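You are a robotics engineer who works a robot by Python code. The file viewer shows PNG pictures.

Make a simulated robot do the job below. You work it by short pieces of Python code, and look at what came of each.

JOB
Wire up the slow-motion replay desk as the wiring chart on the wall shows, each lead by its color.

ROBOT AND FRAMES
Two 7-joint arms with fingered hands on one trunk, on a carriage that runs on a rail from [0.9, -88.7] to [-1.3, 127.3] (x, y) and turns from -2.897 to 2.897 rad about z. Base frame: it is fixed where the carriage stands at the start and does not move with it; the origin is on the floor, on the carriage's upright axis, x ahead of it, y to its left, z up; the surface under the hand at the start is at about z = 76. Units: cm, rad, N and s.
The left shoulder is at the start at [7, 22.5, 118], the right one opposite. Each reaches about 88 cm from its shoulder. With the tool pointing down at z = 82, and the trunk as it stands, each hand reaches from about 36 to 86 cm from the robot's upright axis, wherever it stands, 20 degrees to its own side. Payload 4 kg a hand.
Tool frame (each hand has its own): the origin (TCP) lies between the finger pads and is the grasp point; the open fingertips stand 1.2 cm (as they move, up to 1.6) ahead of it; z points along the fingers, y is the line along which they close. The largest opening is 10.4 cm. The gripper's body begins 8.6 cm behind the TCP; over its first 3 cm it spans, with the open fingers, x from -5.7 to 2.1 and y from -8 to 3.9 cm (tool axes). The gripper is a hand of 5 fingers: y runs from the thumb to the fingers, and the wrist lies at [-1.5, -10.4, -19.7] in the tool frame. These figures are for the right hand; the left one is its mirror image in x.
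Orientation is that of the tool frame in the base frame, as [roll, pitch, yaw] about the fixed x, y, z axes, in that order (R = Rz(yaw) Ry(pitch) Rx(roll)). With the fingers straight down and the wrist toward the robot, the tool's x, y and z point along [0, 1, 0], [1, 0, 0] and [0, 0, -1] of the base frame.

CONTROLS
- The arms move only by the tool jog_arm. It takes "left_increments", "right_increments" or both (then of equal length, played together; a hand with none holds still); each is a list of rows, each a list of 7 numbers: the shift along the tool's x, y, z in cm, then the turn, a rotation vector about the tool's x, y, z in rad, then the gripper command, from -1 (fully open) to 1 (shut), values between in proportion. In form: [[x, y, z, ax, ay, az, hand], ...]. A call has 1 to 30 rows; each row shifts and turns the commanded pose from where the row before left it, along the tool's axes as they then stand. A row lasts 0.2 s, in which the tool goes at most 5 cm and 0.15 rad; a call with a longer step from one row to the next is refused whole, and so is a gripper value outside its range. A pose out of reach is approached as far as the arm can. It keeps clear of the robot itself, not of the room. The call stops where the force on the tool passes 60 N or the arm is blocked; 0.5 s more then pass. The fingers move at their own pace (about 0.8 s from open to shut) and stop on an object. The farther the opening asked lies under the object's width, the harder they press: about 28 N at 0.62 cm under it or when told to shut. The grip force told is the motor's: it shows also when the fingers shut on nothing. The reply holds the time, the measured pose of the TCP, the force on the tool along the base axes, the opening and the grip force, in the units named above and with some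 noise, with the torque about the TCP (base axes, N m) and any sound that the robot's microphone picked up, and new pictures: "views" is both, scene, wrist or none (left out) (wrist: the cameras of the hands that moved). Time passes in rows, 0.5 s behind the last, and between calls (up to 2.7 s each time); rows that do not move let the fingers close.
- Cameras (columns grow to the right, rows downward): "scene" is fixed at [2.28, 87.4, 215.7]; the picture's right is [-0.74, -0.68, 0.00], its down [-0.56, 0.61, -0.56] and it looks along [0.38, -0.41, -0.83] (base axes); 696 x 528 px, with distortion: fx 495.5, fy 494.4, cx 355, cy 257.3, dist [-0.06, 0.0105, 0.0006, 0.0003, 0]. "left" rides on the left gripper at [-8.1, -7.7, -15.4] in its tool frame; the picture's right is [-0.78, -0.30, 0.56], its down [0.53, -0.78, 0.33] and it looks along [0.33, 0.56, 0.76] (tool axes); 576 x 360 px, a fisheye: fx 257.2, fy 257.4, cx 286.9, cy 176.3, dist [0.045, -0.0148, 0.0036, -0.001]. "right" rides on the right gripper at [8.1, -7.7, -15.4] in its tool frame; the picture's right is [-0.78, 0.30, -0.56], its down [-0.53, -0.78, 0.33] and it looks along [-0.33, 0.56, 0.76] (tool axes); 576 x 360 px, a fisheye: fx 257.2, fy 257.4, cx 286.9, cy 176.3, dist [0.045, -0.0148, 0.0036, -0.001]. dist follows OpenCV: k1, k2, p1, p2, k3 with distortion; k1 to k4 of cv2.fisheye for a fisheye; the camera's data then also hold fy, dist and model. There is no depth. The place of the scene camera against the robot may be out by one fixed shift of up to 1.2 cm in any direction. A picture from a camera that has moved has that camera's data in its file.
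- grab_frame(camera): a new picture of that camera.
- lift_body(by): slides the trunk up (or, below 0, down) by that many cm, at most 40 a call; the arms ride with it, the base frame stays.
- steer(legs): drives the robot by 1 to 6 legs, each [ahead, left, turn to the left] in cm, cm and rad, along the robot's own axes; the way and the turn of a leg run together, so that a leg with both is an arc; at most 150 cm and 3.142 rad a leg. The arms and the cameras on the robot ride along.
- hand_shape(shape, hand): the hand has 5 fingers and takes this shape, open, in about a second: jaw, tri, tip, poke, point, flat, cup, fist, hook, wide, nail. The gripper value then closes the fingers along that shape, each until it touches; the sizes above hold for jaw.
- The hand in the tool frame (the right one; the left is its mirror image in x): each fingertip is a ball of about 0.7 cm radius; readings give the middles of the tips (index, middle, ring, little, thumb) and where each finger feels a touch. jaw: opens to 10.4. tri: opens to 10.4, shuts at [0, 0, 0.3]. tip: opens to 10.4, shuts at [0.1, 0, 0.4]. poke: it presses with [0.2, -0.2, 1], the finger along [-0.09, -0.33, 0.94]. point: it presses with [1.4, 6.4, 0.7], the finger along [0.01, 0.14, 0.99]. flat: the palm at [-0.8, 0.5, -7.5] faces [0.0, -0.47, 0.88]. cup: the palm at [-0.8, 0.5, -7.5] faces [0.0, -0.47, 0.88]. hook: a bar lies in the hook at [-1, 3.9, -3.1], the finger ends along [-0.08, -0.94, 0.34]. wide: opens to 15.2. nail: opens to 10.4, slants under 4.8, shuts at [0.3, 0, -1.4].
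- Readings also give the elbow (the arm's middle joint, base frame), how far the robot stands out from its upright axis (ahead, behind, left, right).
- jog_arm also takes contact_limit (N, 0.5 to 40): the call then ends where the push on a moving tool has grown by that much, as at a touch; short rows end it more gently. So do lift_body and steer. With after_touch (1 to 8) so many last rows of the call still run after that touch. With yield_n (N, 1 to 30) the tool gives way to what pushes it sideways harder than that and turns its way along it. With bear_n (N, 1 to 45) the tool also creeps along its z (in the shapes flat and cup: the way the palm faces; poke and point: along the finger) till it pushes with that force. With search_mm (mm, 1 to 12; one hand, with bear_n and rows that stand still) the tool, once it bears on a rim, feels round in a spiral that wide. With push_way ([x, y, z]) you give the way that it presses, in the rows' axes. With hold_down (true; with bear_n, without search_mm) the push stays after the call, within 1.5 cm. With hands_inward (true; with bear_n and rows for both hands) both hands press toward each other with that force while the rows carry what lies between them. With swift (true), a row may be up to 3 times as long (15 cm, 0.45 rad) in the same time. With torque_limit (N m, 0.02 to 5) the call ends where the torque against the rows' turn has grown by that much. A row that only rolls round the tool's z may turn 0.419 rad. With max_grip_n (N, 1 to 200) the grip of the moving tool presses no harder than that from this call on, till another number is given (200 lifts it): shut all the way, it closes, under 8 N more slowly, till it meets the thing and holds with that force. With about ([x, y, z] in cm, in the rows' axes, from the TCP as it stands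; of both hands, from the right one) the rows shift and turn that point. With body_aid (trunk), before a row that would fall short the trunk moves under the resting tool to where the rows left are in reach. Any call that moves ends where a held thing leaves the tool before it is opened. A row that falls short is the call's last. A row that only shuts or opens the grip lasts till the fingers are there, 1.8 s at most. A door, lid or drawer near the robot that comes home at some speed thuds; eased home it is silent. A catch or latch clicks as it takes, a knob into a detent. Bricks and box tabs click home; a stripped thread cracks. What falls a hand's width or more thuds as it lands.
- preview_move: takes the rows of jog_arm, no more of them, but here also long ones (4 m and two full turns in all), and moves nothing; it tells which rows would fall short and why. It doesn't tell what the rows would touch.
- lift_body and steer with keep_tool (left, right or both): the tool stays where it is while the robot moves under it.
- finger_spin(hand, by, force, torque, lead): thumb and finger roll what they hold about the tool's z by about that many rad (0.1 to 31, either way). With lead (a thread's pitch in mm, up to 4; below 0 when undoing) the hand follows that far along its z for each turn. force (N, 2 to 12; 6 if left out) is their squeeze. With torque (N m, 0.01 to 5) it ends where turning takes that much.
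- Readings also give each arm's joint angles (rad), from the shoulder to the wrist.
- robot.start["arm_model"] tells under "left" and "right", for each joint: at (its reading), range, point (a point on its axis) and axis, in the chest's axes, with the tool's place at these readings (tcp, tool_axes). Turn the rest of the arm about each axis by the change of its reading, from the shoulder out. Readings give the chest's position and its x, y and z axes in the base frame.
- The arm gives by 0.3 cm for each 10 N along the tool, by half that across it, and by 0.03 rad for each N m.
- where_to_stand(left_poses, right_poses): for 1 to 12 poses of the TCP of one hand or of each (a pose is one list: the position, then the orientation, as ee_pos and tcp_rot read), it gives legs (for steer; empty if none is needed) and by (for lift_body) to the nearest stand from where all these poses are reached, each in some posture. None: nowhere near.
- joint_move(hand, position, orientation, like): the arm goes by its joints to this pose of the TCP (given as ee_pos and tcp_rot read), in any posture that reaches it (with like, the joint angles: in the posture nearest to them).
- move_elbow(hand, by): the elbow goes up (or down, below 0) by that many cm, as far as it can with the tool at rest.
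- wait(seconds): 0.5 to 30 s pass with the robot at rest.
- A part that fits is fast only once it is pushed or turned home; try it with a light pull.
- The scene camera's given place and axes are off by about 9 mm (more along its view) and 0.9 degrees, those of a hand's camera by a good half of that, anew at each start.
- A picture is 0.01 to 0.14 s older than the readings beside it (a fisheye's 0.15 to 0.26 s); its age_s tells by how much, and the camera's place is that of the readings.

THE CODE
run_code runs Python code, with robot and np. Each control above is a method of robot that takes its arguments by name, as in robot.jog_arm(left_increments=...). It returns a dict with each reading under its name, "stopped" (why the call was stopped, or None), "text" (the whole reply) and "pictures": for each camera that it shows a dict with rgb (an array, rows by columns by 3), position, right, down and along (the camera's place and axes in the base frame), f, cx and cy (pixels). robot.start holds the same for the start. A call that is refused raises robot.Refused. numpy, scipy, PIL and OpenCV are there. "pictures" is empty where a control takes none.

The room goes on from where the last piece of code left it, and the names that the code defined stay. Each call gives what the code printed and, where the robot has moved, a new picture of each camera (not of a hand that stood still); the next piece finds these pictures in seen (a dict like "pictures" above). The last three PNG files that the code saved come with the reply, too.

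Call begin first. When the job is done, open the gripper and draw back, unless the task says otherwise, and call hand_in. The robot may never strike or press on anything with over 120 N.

Request:
begin()

```text
The code runs in /workdir/runs/start0.
clock: 0.0
left_ee_pos: [46.55, 41.67, 109.26]
left_tcp_rot: [3.141, 0.001, 1.571]
left_wrist_force: [-0.8, 0.0, -0.1]
left_moment: [0.04, -0.01, -0.02]
left_gripper_width: 10.36
left_grip_force: 0.0
left_shape: jaw
left_fingertips: [[-0.57, 5.8, 0.34], [1.08, 5.95, 0.36], [2.75, 6.0, -0.04], [4.28, 5.69, -1.9], [0.03, -5.88, 0.19]]
left_joint angles: [0.414, 1.374, 0.079, 2.063, 1.328, -1.525, 0.468]
left_elbow: [11.24, 55.81, 112.83]
right_ee_pos: [62.33, 4.43, 108.87]
right_tcp_rot: [-3.141, 0.001, 1.571]
right_wrist_force: [0.2, 0.2, 0.4]
right_moment: [0.05, 0.0, 0.03]
right_gripper_width: 10.35
right_grip_force: 0.1
right_shape: jaw
right_fingertips: [[0.62, 5.82, 0.32], [-1.13, 5.88, 0.42], [-2.78, 5.92, -0.03], [-4.34, 5.67, -1.88], [0.02, -5.85, 0.14]]
right_joint angles: [1.237, -0.077, -0.735, 1.421, 0.354, -1.904, 0.792]
right_elbow: [39.42, -18.49, 108.34]
trunk travel left (down, up): [-67.5, 26.5]
robot x, y, heading: [0.11, 0.26, 0.0]
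stands out: [69.9, 22.8, 149.4, 110.8]
chest position: [0.05, -0.03, 118.1]
chest axes: [[1.0, 0.0, 0.0], [0.0, 1.0, 0.0], [0.0, 0.0, 1.0]]
at 0 s; pictures: scene, right, left
```

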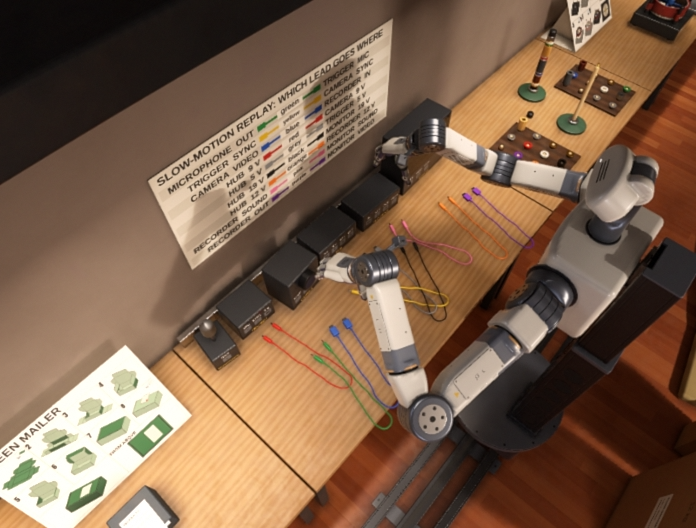

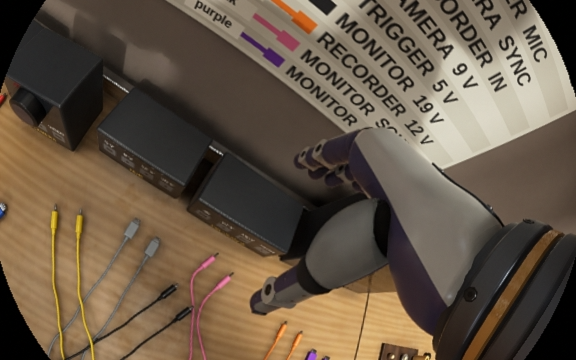

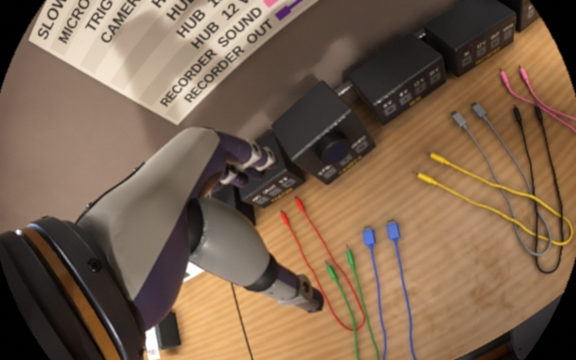

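```python
import numpy as np, cv2, json
from PIL import Image
s=robot.start
print(s.keys())
for k,v in s['pictures'].items():
    print(k,{a:(b if a!='rgb' else b.shape) for a,b in v.items()})
print(json.dumps(s['arm_model'],default=str)[:3000])
im=s['pictures']['scene']['rgb']
Image.fromarray(im[10:280,140:410]).resize((1080,1080),Image.LANCZOS).save('a.png')
Image.fromarray(im[90:440,170:560]).resize((1170,1050),Image.LANCZOS).save('b.png')
```

```text
dict_keys(['stopped', 'text', 'clock', 'left_ee_pos', 'left_tcp_rot', 'left_wrist_force', 'left_moment', 'left_gripper_width', 'left_grip_force', 'left_shape', 'left_fingertips', 'left_joint angles', 'left_elbow', 'right_ee_pos', 'right_tcp_rot', 'right_wrist_force', 'right_moment', 'right_gripper_width', 'right_grip_force', 'right_shape', 'right_fingertips', 'right_joint angles', 'right_elbow', 'trunk travel left (down, up)', 'robot x, y, heading', 'stands out', 'chest position', 'chest axes', 'pictures', 'arm_model'])
scene {'position': array([  2.28,  87.4 , 215.7 ]), 'right': array([-0.7378, -0.675 ,  0.    ]), 'down': array([-0.5599,  0.6121, -0.5584]), 'along': array([ 0.3769, -0.412 , -0.8296]), 'f': 495.5, 'cx': 355.0, 'cy': 257.3, 'fy': 494.4, 'dist': array([-0.06  ,  0.0105,  0.0006,  0.0003,  0.    ]), 'model': 'radial', 'age_s': 0.095, 'rgb': (528, 696, 3)}
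right {'position': array([ 54.36,  12.28, 124.26]), 'right': array([ 0.2964, -0.7771,  0.5552]), 'down': array([-0.7776, -0.5338, -0.3321]), 'along': array([ 0.5545, -0.3332, -0.7626]), 'f': 257.2, 'cx': 286.9, 'cy': 176.3, 'fy': 257.4, 'dist': array([ 0.045 , -0.0148,  0.0036, -0.001 ]), 'model': 'fisheye', 'age_s': 0.17, 'rgb': (360, 576, 3)}
left {'position': array([ 38.89,  33.4 , 124.71]), 'right': array([-0.2967, -0.7762, -0.5562]), 'down': array([-0.7776,  0.5345, -0.3312]), 'along': array([ 0.5544,  0.3342, -0.7622]), 'f': 257.2, 'cx': 286.9, 'cy': 176.3, 'fy': 257.4, 'dist': array([ 0.045 , -0.0148,  0.0036, -0.001 ]), 'model': 'fisheye', 'age_s': 0.185, 'rgb': (360, 576, 3)}
{"left": {"at": [0.41382, 1.37375, 0.07889, 2.06298, 1.3275, -1.52507, 0.46705], "range": [[-1.15192, 2.96706], [-0.40143, 2.56563], [-2.56563, 2.56563], [0.03491, 2.51327], [-2.86234, 2.86234], [-2.00713, 2.00713], [-3.00197, 3.00197]], "point": [[7.0, 15.5, 0.0], [7.0, 22.5, 0.0], [7.8, 32.5, -1.83], [11.44, 55.87, -5.15], [19.99, 53.01, 0.1], [36.08, 43.22, 10.99], [39.39, 43.22, 6.6]], "axis": [[0.0, -1.0, 0.0], [0.9156, 0.0, 0.4021], [-0.0788, -0.9806, 0.1793], [0.4653, -0.1952, -0.8633], [-0.7397, 0.4498, -0.5005], [-0.3596, -0.8929, -0.271], [-0.6019, 0.0, 0.7986]], "slides": [false, false, false, false, false, false, false], "tcp": [46.53, 41.72, -8.73], "tool_axes": [[0.0, 1.0, 0.0], [1.0, 0.0, 0.0001], [0.0001, 0.0, -1.0]]}, "right": {"at": [1.23691, -0.0761, -0.73566, 1.42052, 0.35343, -1.90346, 0.79238], "range": [[-1.15192, 2.96706], [-0.40143, 2.56563], [-2.56563, 2.56563], [0.03491, 2.51327], [-2.86234, 2.86234], [-2.00713, 2.00713], [-3.00197, 3.00197]], "point": [[7.0, -15.5, 0.0], [7.0, -22.5, 0.0], [16.61, -21.72, -3.33], [39.42, -18.58, -9.67], [44.64, -11.73, -3.77], [51.89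, 2.91, 10.59], [55.2, 2.91, 6.2]], "axis": [[0.0, -1.0, 0.0], [-0.3277, 0.0, -0.9448], [0.942, 0.0761, -0.3267], [0.2732, -0.7393, 0.6155], [0.3335, 0.673, 0.6602], [0.5686, -0.7022, 0.4285], [0.6019, 0.0001, -0.7986]], "slides": [false, false, false, false, false, false, false], "tcp": [62.34, 4.41, -9.13], "tool_axes": [[0.0, 1.0, 0.0001], [1.0, 0.0, 0.0001], [0.0001, 0.0001, -1.0]]}}
at 0 s; pictures: a.png, b.png
```

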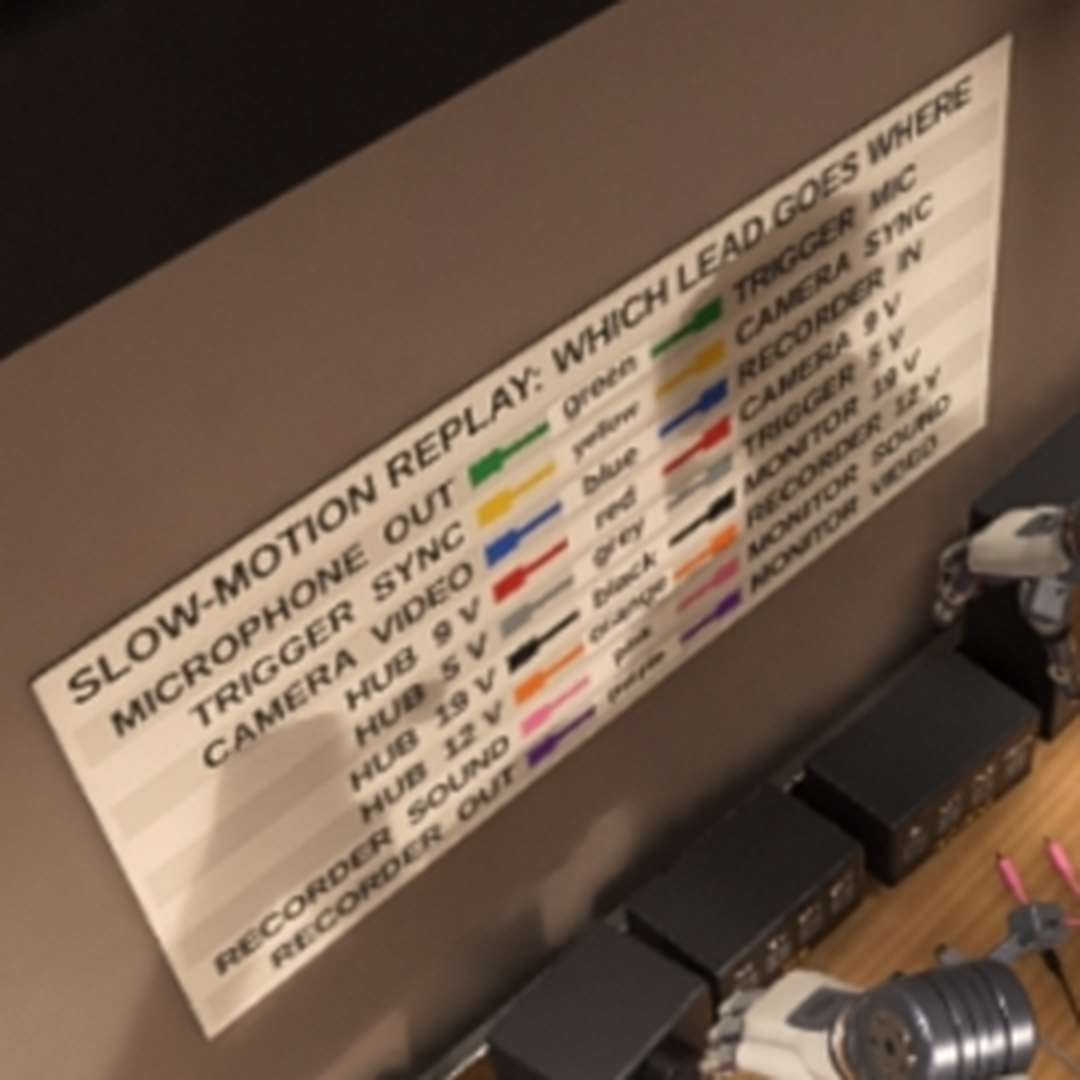

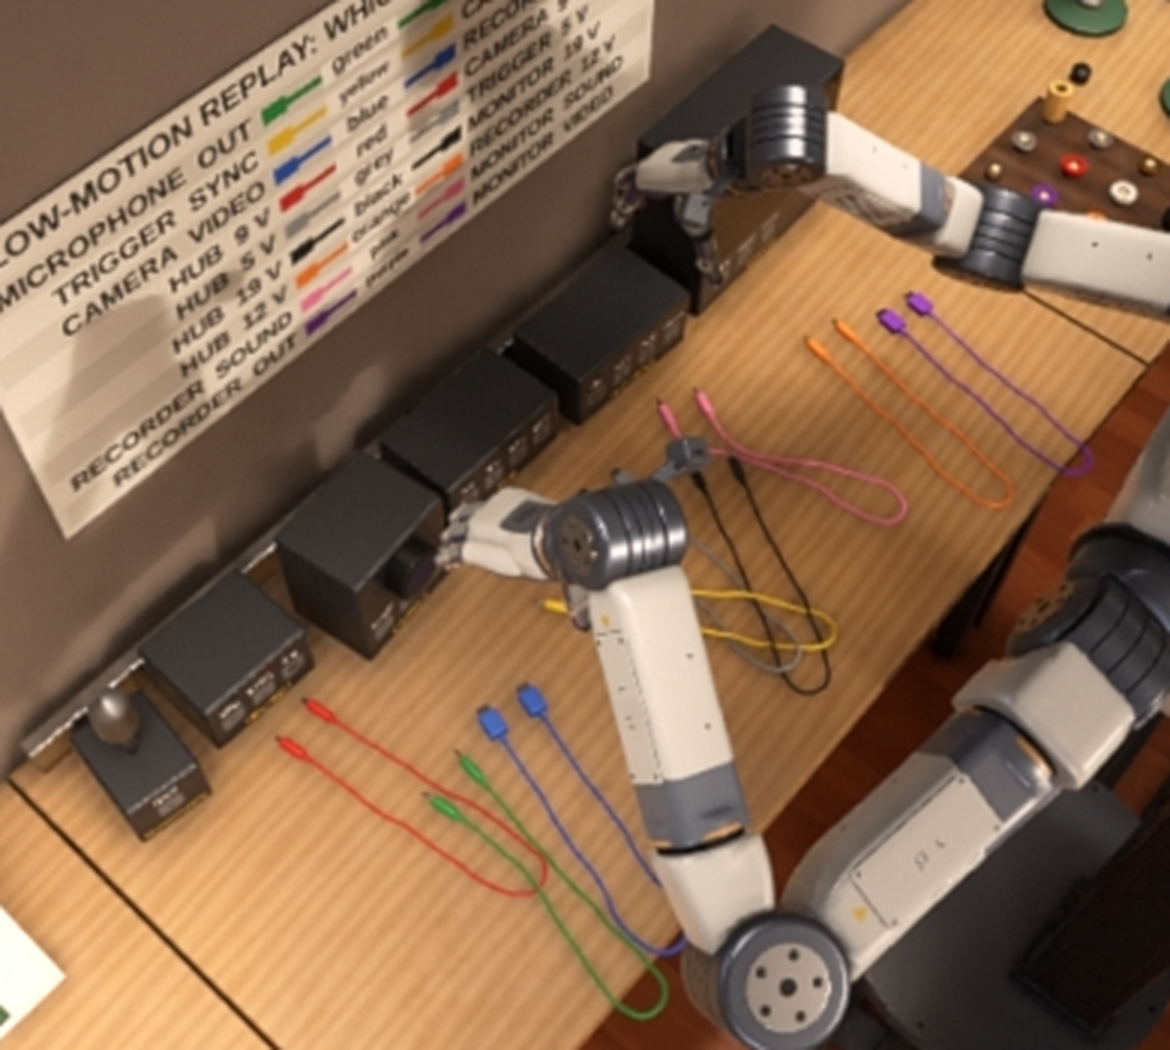

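```python
lib = r'''
import numpy as np, cv2
from PIL import Image, ImageDraw
from scipy.spatial.transform import Rotation as Rot
def camR(p): return np.array([p['right'],p['down'],p['along']],float)
def proj(p,X):
    X=np.asarray(X,float); sh=X.shape[:-1]
    C=(X.reshape(-1,3)-np.asarray(p['position']))@camR(p).T
    d=np.asarray(p['dist'],float)
    if p['model']=='fisheye':
        r=np.hypot(C[:,0],C[:,1])+1e-12; th=np.arctan2(r,C[:,2])
        td=th*(1+d[0]*th**2+d[1]*th**4+d[2]*th**6+d[3]*th**8)
        td=np.where(th>1.5,10,td)
        u=p['f']*td*C[:,0]/r+p['cx']; v=p['fy']*td*C[:,1]/r+p['cy']
    else:
        x=C[:,0]/C[:,2]; y=C[:,1]/C[:,2]; r2=x*x+y*y
        k=1+d[0]*r2+d[1]*r2**2+d[4]*r2**3
        u=p['f']*(x*k+2*d[2]*x*y+d[3]*(r2+2*x*x))+p['cx']
        v=p['fy']*(y*k+d[2]*(r2+2*y*y)+2*d[3]*x*y)+p['cy']
    return np.stack([u,v],-1).reshape(sh+(2,))
def ray(p,uv):
    u,v=uv; d=np.asarray(p['dist'],float)
    x=(u-p['cx'])/p['f']; y=(v-p['cy'])/p['fy']
    if p['model']=='fisheye':
        td=np.hypot(x,y)+1e-12; th=td
        for _ in range(30): th=td/(1+d[0]*th**2+d[1]*th**4+d[2]*th**6+d[3]*th**8)
        c=np.array([np.sin(th)*x/td,np.sin(th)*y/td,np.cos(th)])
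    else:
        x0,y0=x,y
        for _ in range(30):
            r2=x*x+y*y;k=1+d[0]*r2+d[1]*r2**2+d[4]*r2**3
            x,y=(x0-2*d[2]*x*y-d[3]*(r2+2*x*x))/k,(y0-d[2]*(r2+2*y*y)-2*d[3]*x*y)/k
        c=np.array([x,y,1.]);c/=np.linalg.norm(c)
    return camR(p).T@c
def hit(p,uv,val,ax=2):
    r=ray(p,uv);o=np.asarray(p['position']);return o+r*(val-o[ax])/r[ax]
def tri(obs):
    A=np.zeros((3,3));b=np.zeros(3)
    for p,uv in obs:
        r=ray(p,uv);M=np.eye(3)-np.outer(r,r);A+=M;b+=M@np.asarray(p['position'])
    X=np.linalg.solve(A,b)
    return X,[np.round(proj(p,X)-np.array(uv),1) for p,uv in obs]
def warp(p,X,gain=1.0,gamma=1.0):
    uv=proj(p,X).astype(np.float32)
    im=cv2.remap(np.ascontiguousarray(p['rgb']),uv[...,0],uv[...,1],cv2.INTER_CUBIC)
    if gain!=1 or gamma!=1: im=(np.clip((im/255.)**gamma*gain,0,1)*255).astype(np.uint8)
    return np.ascontiguousarray(im)
def top(p,x0,x1,y0,y1,z=76,s=10,g=5,gain=1,gamma=1,lines=False):
    # up = +x, left = +y
    ys=y1-(np.arange(int((y1-y0)*s)))/s; xs=x1-(np.arange(int((x1-x0)*s)))/s
    Y,X=np.meshgrid(ys,xs); im=warp(p,np.stack([X,Y,np.full_like(X,z)],-1),gain,gamma)
    for x in np.arange(np.ceil(x0/g)*g,x1,g):
        r=int(round((x1-x)*s)); cv2.line(im,(0,r),(im.shape[1] if lines else 10,r),(0,255,255),1); cv2.putText(im,'%g'%x,(12,r+4),0,0.4,(0,255,255),1)
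        for y in np.arange(np.ceil(y0/g)*g,y1,g): cv2.circle(im,(int(round((y1-y)*s)),r),1,(0,255,255),-1)
    for y in np.arange(np.ceil(y0/g)*g,y1,g):
        c=int(round((y1-y)*s)); cv2.line(im,(c,0),(c,im.shape[0] if lines else 10),(0,255,255),1); cv2.putText(im,'%g'%y,(c-8,22),0,0.4,(0,255,255),1)
    return im
def front(p,x,y0,y1,z0,z1,s=20,g=2,gain=1,gamma=1):
    ys=y1-(np.arange(int((y1-y0)*s)))/s; zs=z1-(np.arange(int((z1-z0)*s)))/s
    Y,Z=np.meshgrid(ys,zs); XX=x(Y) if callable(x) else np.full_like(Y,x)
    im=warp(p,np.stack([XX,Y,Z],-1),gain,gamma)
    for z in np.arange(np.ceil(z0/g)*g,z1,g):
        r=int(round((z1-z)*s)); cv2.line(im,(0,r),(10,r),(0,255,255),1); cv2.putText(im,'%g'%z,(12,r+4),0,0.4,(0,255,255),1)
    for y in np.arange(np.ceil(y0/g)*g,y1,g):
        c=int(round((y1-y)*s)); cv2.line(im,(c,0),(c,10),(0,255,255),1); cv2.putText(im,'%g'%y,(c-8,22),0,0.4,(0,255,255),1)
    return im
def save(n,im): Image.fromarray(im).save(n)
def crop(p,u0,v0,u1,v1,k=4,gain=1,gamma=1,g=20):
    im=p['rgb'][v0:v1,u0:u1]
    im=cv2.resize(im,None,fx=k,fy=k,interpolation=cv2.INTER_CUBIC)
    im=np.ascontiguousarray((np.clip((im/255.)**gamma*gain,0,1)*255).astype(np.uint8))
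    for u in range(-(-u0//g)*g,u1,g):
        c=int((u-u0+.5)*k); cv2.line(im,(c,0),(c,8),(0,255,255),1); cv2.putText(im,str(u),(c-10,20),0,0.4,(0,255,255),1)
    for v in range(-(-v0//g)*g,v1,g):
        r=int((v-v0+.5)*k); cv2.line(im,(0,r),(8,r),(0,255,255),1); cv2.putText(im,str(v),(10,r+4),0,0.4,(0,255,255),1)
    return im
'''
open('lib.py','w').write(lib); exec(lib)
np.set_printoptions(precision=2,suppress=True,linewidth=160)
P0=robot.start['pictures']
save('a.png',top(P0['scene'],15,90,-45,85,s=10))
save('b.png',top(P0['left'],15,90,-25,85,s=11))
save('c.png',top(P0['right'],15,90,-45,65,s=11))
```

```text
at 0 s; pictures: a.png, b.png, c.png
```

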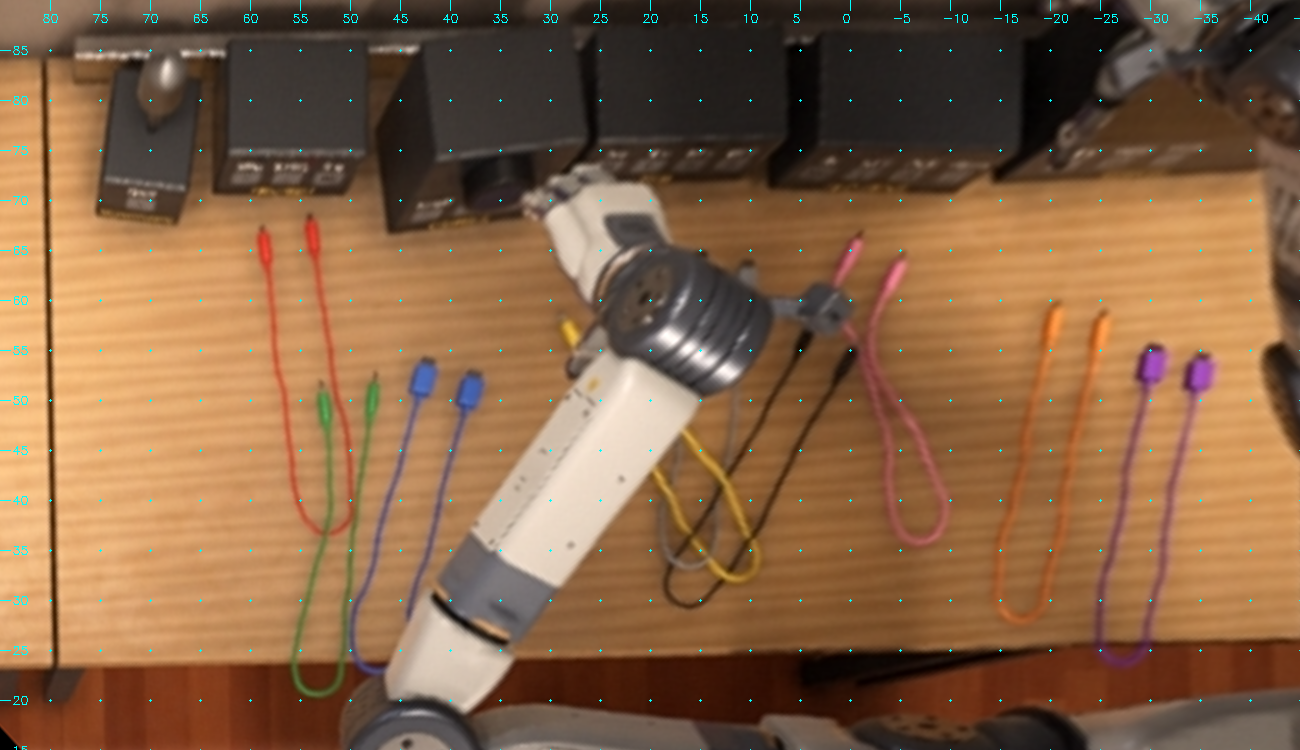

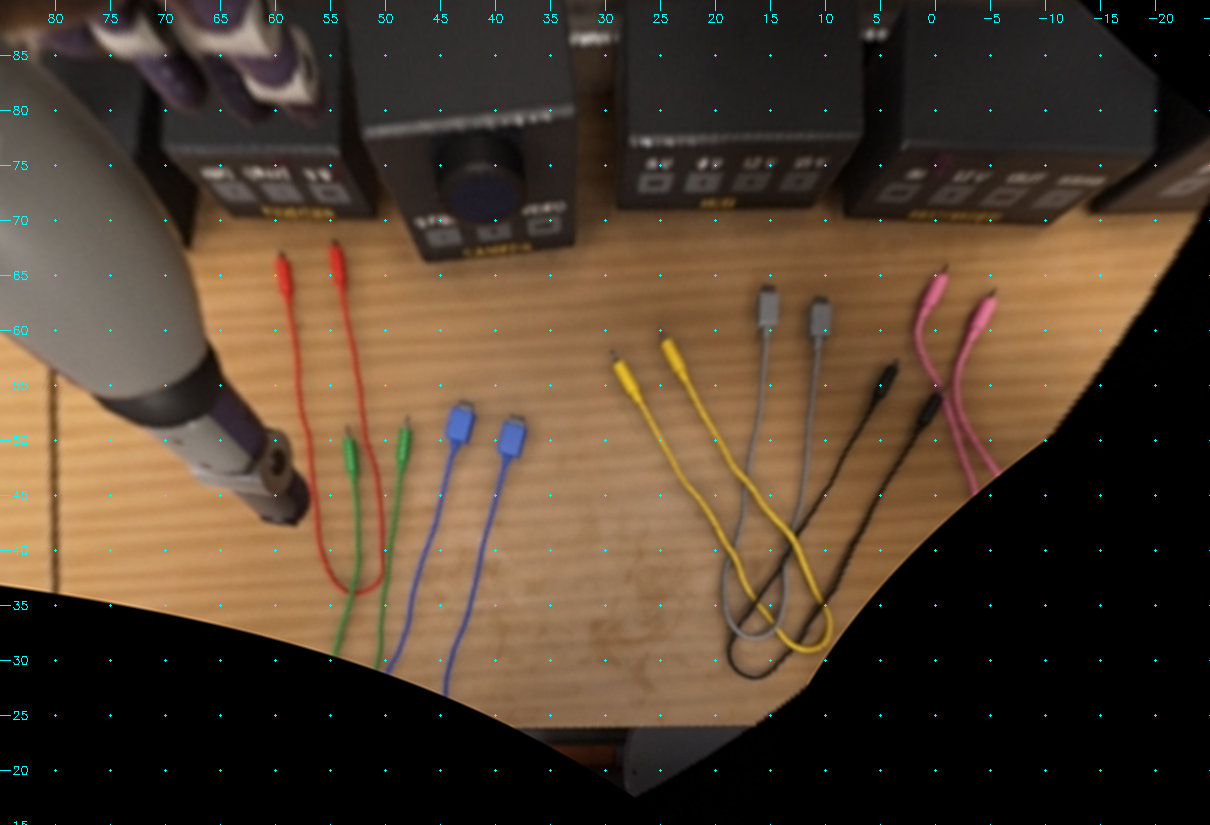

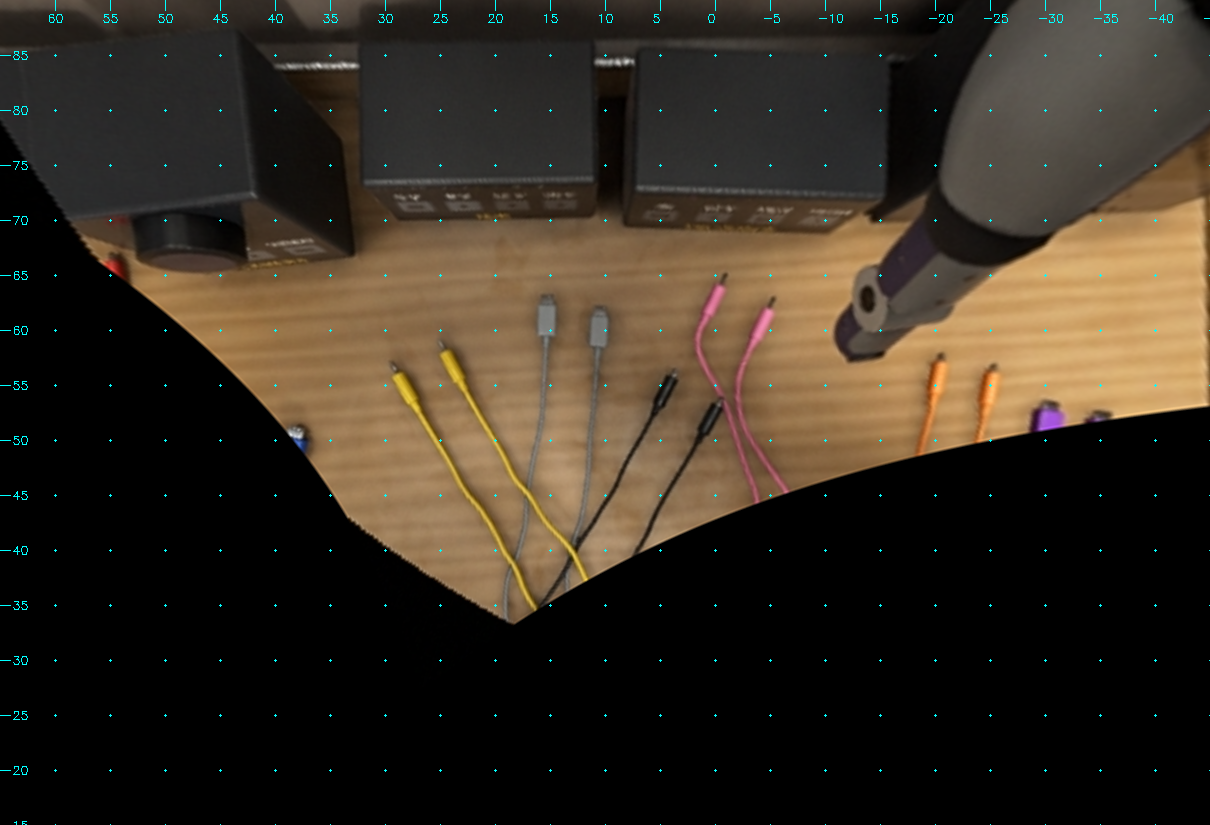

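```python
lib2 = r'''
ST={}
def upd(r):
    for k,v in r.items():
        if k not in('pictures','text'): ST[k]=v
    return r
def pose(h):
    return np.array(ST[h+'_ee_pos'],float), Rot.from_euler('xyz',ST[h+'_tcp_rot']).as_matrix()
def eul(R): return [float(a) for a in Rot.from_matrix(R).as_euler('xyz')]
'''
open('lib2.py','w').write(lib2); exec(lib2)
upd(robot.start)
r=upd(robot.hand_shape(shape='nail',hand='right')); print(r['text'])
r=upd(robot.hand_shape(shape='tip',hand='left')); 
for g in [0.0,0.3,0.5,0.7,1.0]:
    r=upd(robot.jog_arm(left_increments=[[0,0,0,0,0,0,g]],right_increments=[[0,0,0,0,0,0,g]]))
    for h in('left','right'): print(g,h,r[h+'_gripper_width'],r[h+'_fingertips'])
r=upd(robot.jog_arm(left_increments=[[0,0,0,0,0,0,.5]],right_increments=[[0,0,0,0,0,0,.5]]))
print(r['text'])
```

```text
clock: 0.9
left_ee_pos: [46.55, 41.67, 109.26]
left_tcp_rot: [3.141, 0.001, 1.571]
left_wrist_force: [-0.4, 0.5, 1.1]
left_moment: [0.0, -0.03, 0.01]
left_gripper_width: 10.36
left_grip_force: 0.1
left_shape: jaw
left_fingertips: [[-0.57, 5.8, 0.34], [1.08, 5.95, 0.36], [2.75, 6.0, -0.04], [4.28, 5.69, -1.9], [0.03, -5.88, 0.19]]
left_joint angles: [0.414, 1.374, 0.079, 2.063, 1.328, -1.525, 0.468]
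left_elbow: [11.24, 55.81, 112.83]
right_ee_pos: [62.32, 4.44, 108.87]
right_tcp_rot: [-3.141, 0.001, 1.571]
right_wrist_force: [0.2, 0.6, -0.3]
right_moment: [-0.02, -0.06, 0.0]
right_gripper_width: 10.33
right_grip_force: 0.1
right_shape: nail
right_fingertips: [[0.01, 5.87, 0.31], [-0.92, -0.25, -4.28], [-2.48, -0.84, -4.93], [-3.63, -0.9, -5.65], [0.02, -5.85, 0.14]]
right_joint angles: [1.237, -0.077, -0.737, 1.421, 0.353, -1.904, 0.792]
right_elbow: [39.42, -18.49, 108.34]
trunk travel left (down, up): [-67.5, 26.5]
robot x, y, heading: [0.11, 0.26, 0.0]
stands out: [69.0, 22.8, 149.4, 110.8]
chest position: [0.05, -0.03, 118.1]
chest axes: [[1.0, 0.0, 0.0], [0.0, 1.0, 0.0], [0.0, 0.0, 1.0]]
0.0 left 4.93 [[0.02, 3.24, 0.44], [0.89, -0.4, -4.72], [2.52, -0.71, -5.65], [3.64, -0.84, -6.21], [0.03, -3.46, 0.36]]
0.0 right 5.35 [[0.08, 2.72, -1.06], [-0.84, -0.37, -4.85], [-2.51, -0.7, -5.73], [-3.56, -0.77, -6.26], [-0.05, -2.87, -0.97]]
0.3 left 3.58 [[0.03, 2.54, 0.4], [0.89, -0.4, -4.72], [2.53, -0.73, -5.46], [3.66, -0.8, -6.14], [0.06, -2.63, 0.28]]
0.3 right 3.67 [[0.28, 2.41, -1.39], [-0.93, -0.45, -4.65], [-2.53, -0.73, -5.53], [-3.77, -0.82, -6.21], [0.15, -2.6, -1.53]]
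0.5 left 2.67 [[0.04, 1.97, 0.41], [0.8, -0.34, -4.82], [2.57, -0.69, -5.56], [3.59, -0.85, -6.17], [0.05, -2.11, 0.2]]
0.5 right 2.54 [[0.16, 2.01, -1.39], [-0.93, -0.45, -4.65], [-2.53, -0.73, -5.53], [-3.64, -0.86, -6.18], [0.24, -1.96, -1.51]]
0.7 left 1.41 [[-0.03, 1.37, 0.35], [0.86, -0.42, -4.69], [2.51, -0.62, -5.51], [3.74, -0.89, -6.27], [0.07, -1.52, 0.27]]
0.7 right 1.6 [[0.29, 1.51, -1.39], [-0.93, -0.45, -4.65], [-2.53, -0.73, -5.53], [-3.58, -0.84, -6.13], [0.29, -1.52, -1.55]]
1.0 left 0.02 [[-0.28, -0.04, 0.3], [0.92, -0.45, -5.07], [2.55, -0.7, -5.96], [3.58, -0.76, -6.61], [0.58, -0.14, -0.02]]
1.0 right 0.0 [[0.39, 0.41, -1.26], [-0.93, -0.45, -4.65], [-2.53, -0.73, -5.53], [-3.58, -0.84, -6.13], [0.16, -0.76, -1.53]]
clock: 9.3
left_ee_pos: [46.55, 41.67, 109.26]
left_tcp_rot: [3.141, 0.001, 1.571]
left_wrist_force: [-0.1, 0.2, 0.6]
left_mean force: [0.07, 0.07, -0.06]
left_moment: [0.02, 0.0, -0.01]
left_gripper_width: 2.47
left_grip_force: 0.1
left_shape: tip
left_fingertips: [[0.01, 2.04, 0.36], [0.94, -0.38, -4.69], [2.42, -0.58, -5.63], [3.63, -0.82, -6.22], [0.1, -2.07, 0.27]]
left_joint angles: [0.414, 1.374, 0.079, 2.063, 1.328, -1.525, 0.468]
left_elbow: [11.24, 55.81, 112.83]
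right_ee_pos: [62.33, 4.43, 108.87]
right_tcp_rot: [-3.141, 0.001, 1.571]
right_wrist_force: [0.9, -0.2, 0.5]
right_mean force: [-0.09, -0.13, 0.09]
right_moment: [-0.01, -0.01, -0.01]
right_gripper_width: 2.51
right_grip_force: 0.0
right_shape: nail
right_fingertips: [[0.17, 2.03, -1.37], [-0.93, -0.45, -4.65], [-2.53, -0.73, -5.53], [-3.67, -0.81, -6.25], [0.21, -2.04, -1.52]]
right_joint angles: [1.237, -0.077, -0.735, 1.421, 0.354, -1.904, 0.792]
right_elbow: [39.42, -18.49, 108.34]
left joints allow a turn about the tool's z of: [1.92, -0.873]
right joints allow a turn about the tool's z of: [1.396, -2.094]
trunk travel left (down, up): [-67.5, 26.5]
robot x, y, heading: [0.11, 0.26, 0.0]
stands out: [68.6, 22.8, 149.4, 110.8]
chest position: [0.05, -0.03, 118.1]
chest axes: [[1.0, 0.0, 0.0], [0.0, 1.0, 0.0], [0.0, 0.0, 1.0]]
at 9 s; pictures: scene, right, left
```

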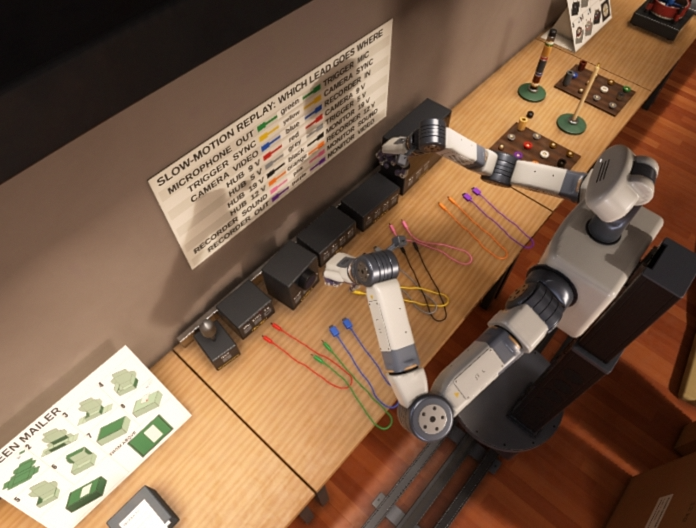

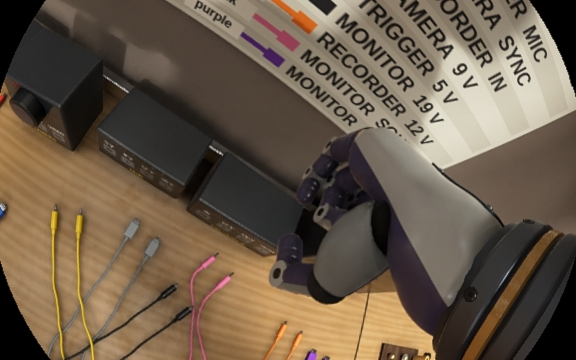

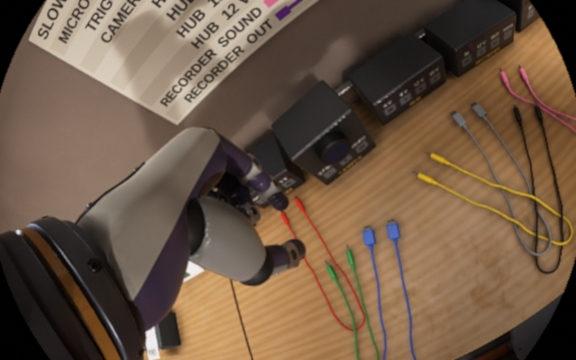

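```python
lib3 = r'''
G=globals().get('G',{'left':0.5,'right':0.5})
def rows_to(p0,R0,p1,R1,g,step=4.0,astep=0.12,nmin=1):
    w=Rot.from_matrix(R0.T@R1).as_rotvec(); d=np.asarray(p1,float)-p0
    n=int(max(nmin,np.ceil(np.linalg.norm(d)/step),np.ceil(np.linalg.norm(w)/astep)))
    rows=[];R=R0.copy();dR=Rot.from_rotvec(w/n).as_matrix()
    for i in range(n):
        rows.append([float(a) for a in list(R.T@d/n)+list(w/n)+[g]]);R=R@dR
    return rows
def brief(r,h):
    s='%s p=%s F=%s w=%.2f gf=%.1f'%(h,np.array(r[h+'_ee_pos']),np.array(r.get(h+'_mean force',r[h+'_wrist_force'])),r[h+'_gripper_width'],r[h+'_grip_force'])
    if r['stopped']: s+=' STOP: '+str(r['stopped'])
    ex=[l for l in r['text'].split('\n') if not any(l.startswith(k) for k in ['clock','left_ee','left_tcp','left_wrist','left_mom','left_grip','left_shape','left_fingertips','left_joint','left_elbow','left_mean','right_ee','right_tcp','right_wrist','right_mom','right_grip','right_shape','right_fingertips','right_joint','right_elbow','right_mean','trunk travel','robot x','stands out','chest','left joints allow','right joints allow'])]
    if ex: s+=' | '+' | '.join(ex)
    return s
def jog(h,rows,quiet=False,**kw):
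    r=upd(robot.jog_arm(**{h+'_increments':rows},**kw))
    if not quiet or r['stopped']: print(brief(r,h))
    return r
def go(h,p,R=None,g=None,step=4.0,astep=0.12,quiet=False,**kw):
    if g is not None: G[h]=g
    p0,R0=pose(h)
    if R is None: R=R0
    rows=rows_to(p0,R0,p,R,G[h],step,astep)
    for i in range(0,len(rows),30):
        r=jog(h,rows[i:i+30],quiet=True,**kw)
        if r['stopped']: break
    p1,R1=pose(h); e=np.linalg.norm(p1-p); ea=np.linalg.norm(Rot.from_matrix(R1.T@R).as_rotvec())
    if not quiet or e>0.3 or ea>0.03: print(brief(r,h),'err %.2f cm %.3f rad'%(e,ea))
    return r
def prev(h,p,R):
    p0,R0=pose(h); rows=rows_to(p0,R0,p,R,G[h],8,0.3)
    return robot.preview_move(**{h+'_increments':rows})['text']
def Rz(a): return Rot.from_euler('z',a,degrees=True).as_matrix()
def Ry(a): return Rot.from_euler('y',a,degrees=True).as_matrix()
def Rx(a): return Rot.from_euler('x',a,degrees=True).as_matrix()
RDOWN=np.array([[0,1,0],[1,0,0],[0,0,-1.]]).T
def Rlook(pitch,yaw=0): return Rz(yaw)@Ry(-pitch)@RDOWN
SHOTS=globals().get('SHOTS',[])
def shot(h):
    r=robot.grab_frame(camera=h); p=r['pictures'][h]
    if h!='scene':
        if h+'_ee_pos' in r: upd(r)
        p['tcp'],p['R']=pose(h); p['tips']=np.array(ST[h+'_fingertips'])
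    p['cam']=h; p['id']=len(SHOTS); SHOTS.append(p); return p
AM=robot.start['arm_model']
def fk(h,q,full=False):
    m=AM[h]; T=np.eye(4); pts=[]; axs=[]
    for i in range(7):
        a=np.array(m['axis'][i]);a=a/np.linalg.norm(a);pt=np.array(m['point'][i])
        pts.append(T[:3,:3]@pt+T[:3,3]); axs.append(T[:3,:3]@a)
        R=Rot.from_rotvec(a*(q[i]-m['at'][i])).as_matrix();M=np.eye(4);M[:3,:3]=R;M[:3,3]=pt-R@pt;T=T@M
    p=T[:3,:3]@np.array(m['tcp'])+T[:3,3];R=T[:3,:3]@np.array(m['tool_axes']).T
    return (p,R,np.array(pts),np.array(axs)) if full else (p,R)
def ik(h,p,R,q0,chest=None,CR=None,it=120):
    chest=np.array(ST['chest position']) if chest is None else np.array(chest,float)
    CR=np.array(ST['chest axes']).T if CR is None else CR
    p=CR.T@(np.array(p)-chest);R=CR.T@R
    rg=np.array(AM[h]['range']);q=np.array(q0,float)
    mid=rg.mean(1);hw=(rg[:,1]-rg[:,0])/2
    for k in range(it):
        pp,RR,pts,axs=fk(h,q,True)
        e=np.r_[(p-pp)/30,Rot.from_matrix(R@RR.T).as_rotvec()]
        J=np.vstack([np.cross(axs,pp-pts).T/30,axs.T])
        Ji=J.T@np.linalg.inv(J@J.T+1e-3*np.eye(6))
        u=(q-mid)/hw
        dq=Ji@e+((np.eye(7)-Ji@J)@(-0.3*u**5) if k<it-15 else 0)
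        dq*=min(1,0.3/np.abs(dq).max()); q=np.clip(q+dq,rg[:,0]+.02,rg[:,1]-.02)
    marg=np.minimum(q-rg[:,0],rg[:,1]-q).min()
    return q,np.linalg.norm(e[:3])*30,np.linalg.norm(e[3:]),marg,pts@CR.T+chest
'''
open('lib3.py','w').write(lib3); exec(lib3)
print(prev('left',[57,50,86],Rlook(25)))
print(prev('right',[57,5,86],Rlook(25)))
```

```text
every row is in reach
left fingertips at the last pose, as now bent (base frame): [[58.9, 50.1, 86.5], [54.6, 51.0, 90.1], [54.0, 52.5, 90.8], [53.6, 53.7, 91.3], [55.2, 50.1, 84.9]]
every row is in reach
right fingertips at the last pose, as now bent (base frame): [[58.2, 5.2, 88.1], [54.7, 4.1, 90.1], [54.1, 2.5, 90.7], [53.7, 1.3, 91.3], [54.6, 5.2, 86.5]]
at 9 s; pictures: scene
```

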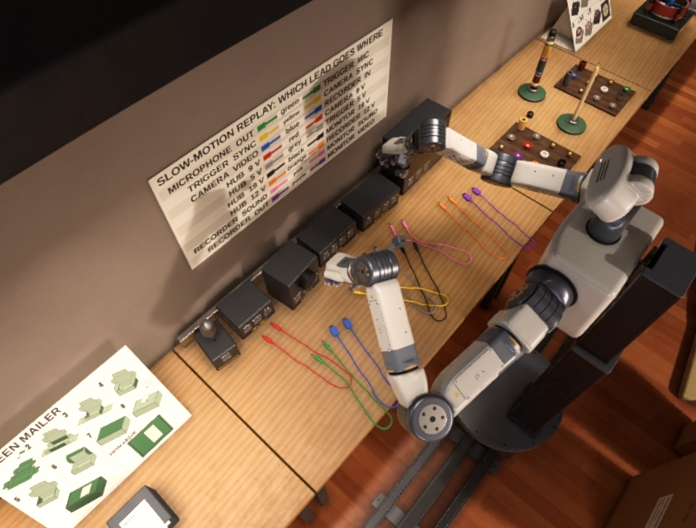

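```python
a=shot('left'); b=shot('right'); print(robot.grab_frame(camera='left').keys())
go('left',[56,50,86],Rlook(25)); go('right',[57,0,86],Rlook(25))
upd(robot.wait(seconds=0.5))
a=shot('left'); b=shot('right')
save('a.png',crop(a,200,20,576,260,k=3,gamma=0.7))
save('b.png',crop(b,0,20,376,260,k=3,gamma=0.7))
print(ST['left_elbow'],ST['right_elbow'],ST['chest position'])
```

```text
dict_keys(['stopped', 'text', 'taken', 'pictures'])
left p=[56.13 50.1  85.83] F=[ 0.6  0.3 -0.8] w=2.47 gf=0.0 err 0.24 cm 0.005 rad
right p=[57.08  0.11 86.08] F=[ 0.1 -0.5 -0.7] w=2.52 gf=0.0 err 0.16 cm 0.004 rad
[6.67, 47.4, 94.83] [31.15, -32.23, 96.16] [-0.0, 0.0, 118.03]
at 13 s; pictures: scene, right, left, a.png, b.png
```

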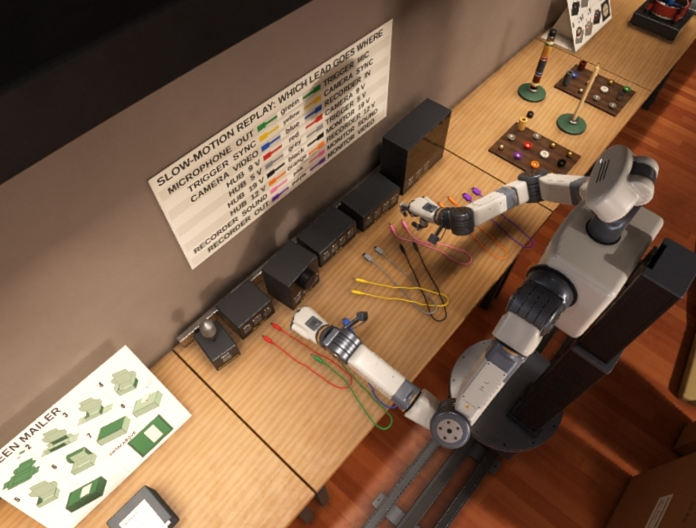

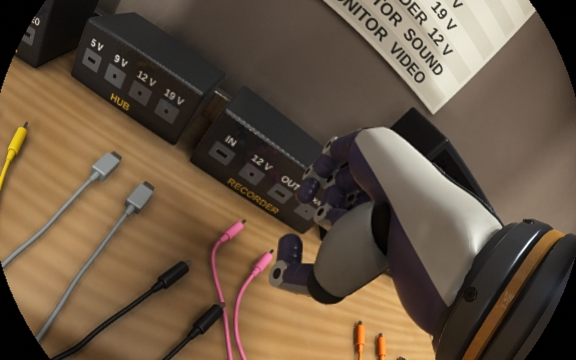

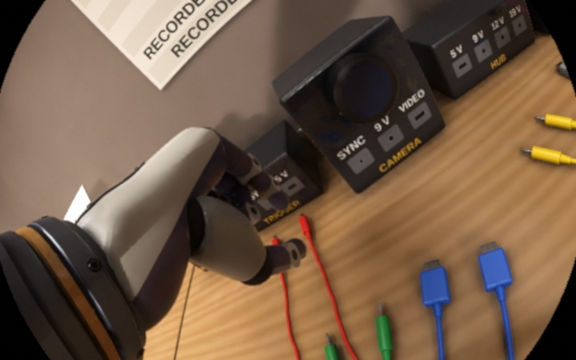

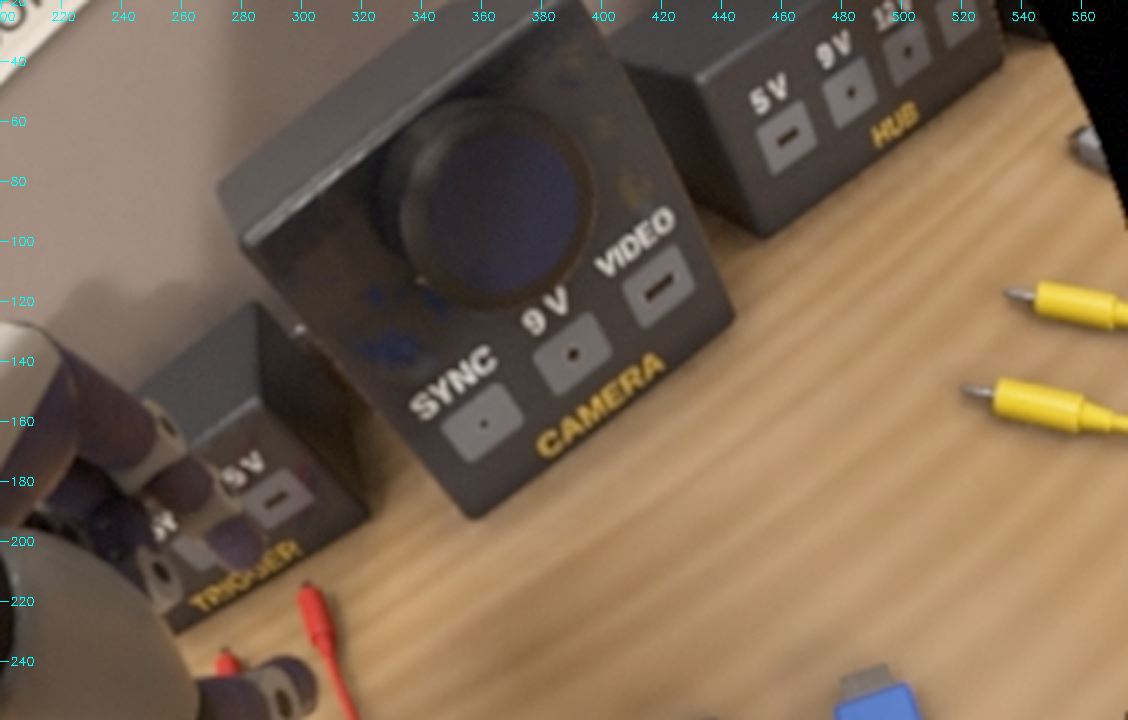

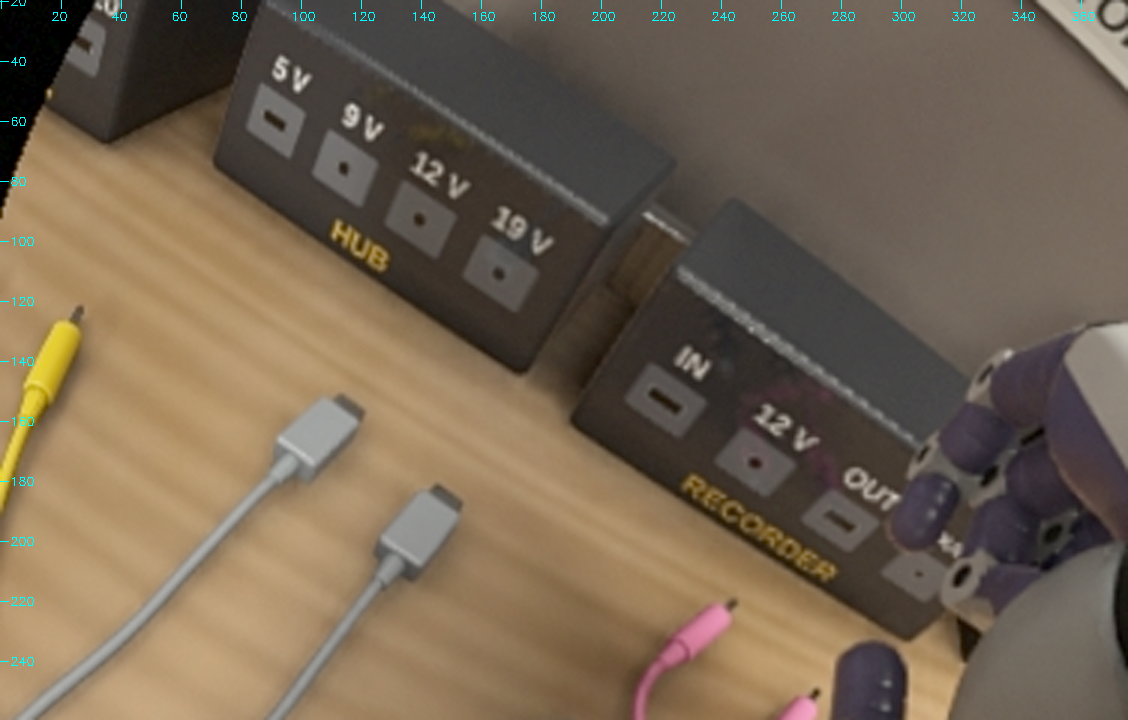

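```python
def look(h,p,R):
    r=go(h,p,R,quiet=True); upd(robot.wait(seconds=0.5)); s=shot(h); print(s['id'],h,s['tcp']); return s
for p,R in [([58,-14,85],Rlook(28)),([58,-28,85],Rlook(28,-10)),([58,-40,85],Rlook(28,-20)),([54,-38,92],Rlook(5,0)),([50,-22,90],Rlook(0,20))]:
    print(prev('right',p,R).split('\n')[0]); look('right',p,R)
for p,R in [([57,64,85],Rlook(28,10)),([57,78,85],Rlook(28,20)),([54,70,92],Rlook(5,0)),([50,55,90],Rlook(0,-15)),([55,38,86],Rlook(28,-10))]:
    print(prev('left',p,R).split('\n')[0]); look('left',p,R)
def sheet(ids,k=1,cols=2):
    ims=[SHOTS[i]['rgb'].copy() for i in ids]
    for i,im in zip(ids,ims): cv2.putText(im,str(i),(5,20),0,0.7,(0,255,0),2)
    while len(ims)%cols: ims.append(ims[0]*0)
    return np.vstack([np.hstack(ims[i:i+cols]) for i in range(0,len(ims),cols)])
save('a.png',sheet([4,5,6,7,9,10,11,12]))
```

```text
every row is in reach
right p=[ 58.02 -14.22  84.79] F=[0.3 0.  0.3] w=2.52 gf=0.0 err 0.30 cm 0.006 rad
4 right [ 58.   -14.25  84.75]
every row is in reach
5 right [ 57.89 -27.91  84.81]
every row is in reach
6 right [ 58.02 -40.16  85.12]
every row is in reach
7 right [ 54.09 -37.84  92.19]
every row is in reach
8 right [ 49.87 -21.96  89.88]
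every row is in reach
9 left [56.83 64.01 85.15]
every row is in reach
10 left [57.18 77.93 85.04]
every row is in reach
11 left [54.06 69.88 91.78]
every row is in reach
left p=[49.82 55.02 90.24] F=[ 0.3  0.1 -0.2] w=2.47 gf=0.1 err 0.30 cm 0.010 rad
12 left [49.83 55.05 90.25]
every row is in reach
13 left [54.97 38.15 85.75]
at 33 s; pictures: scene, right, left, a.png
```

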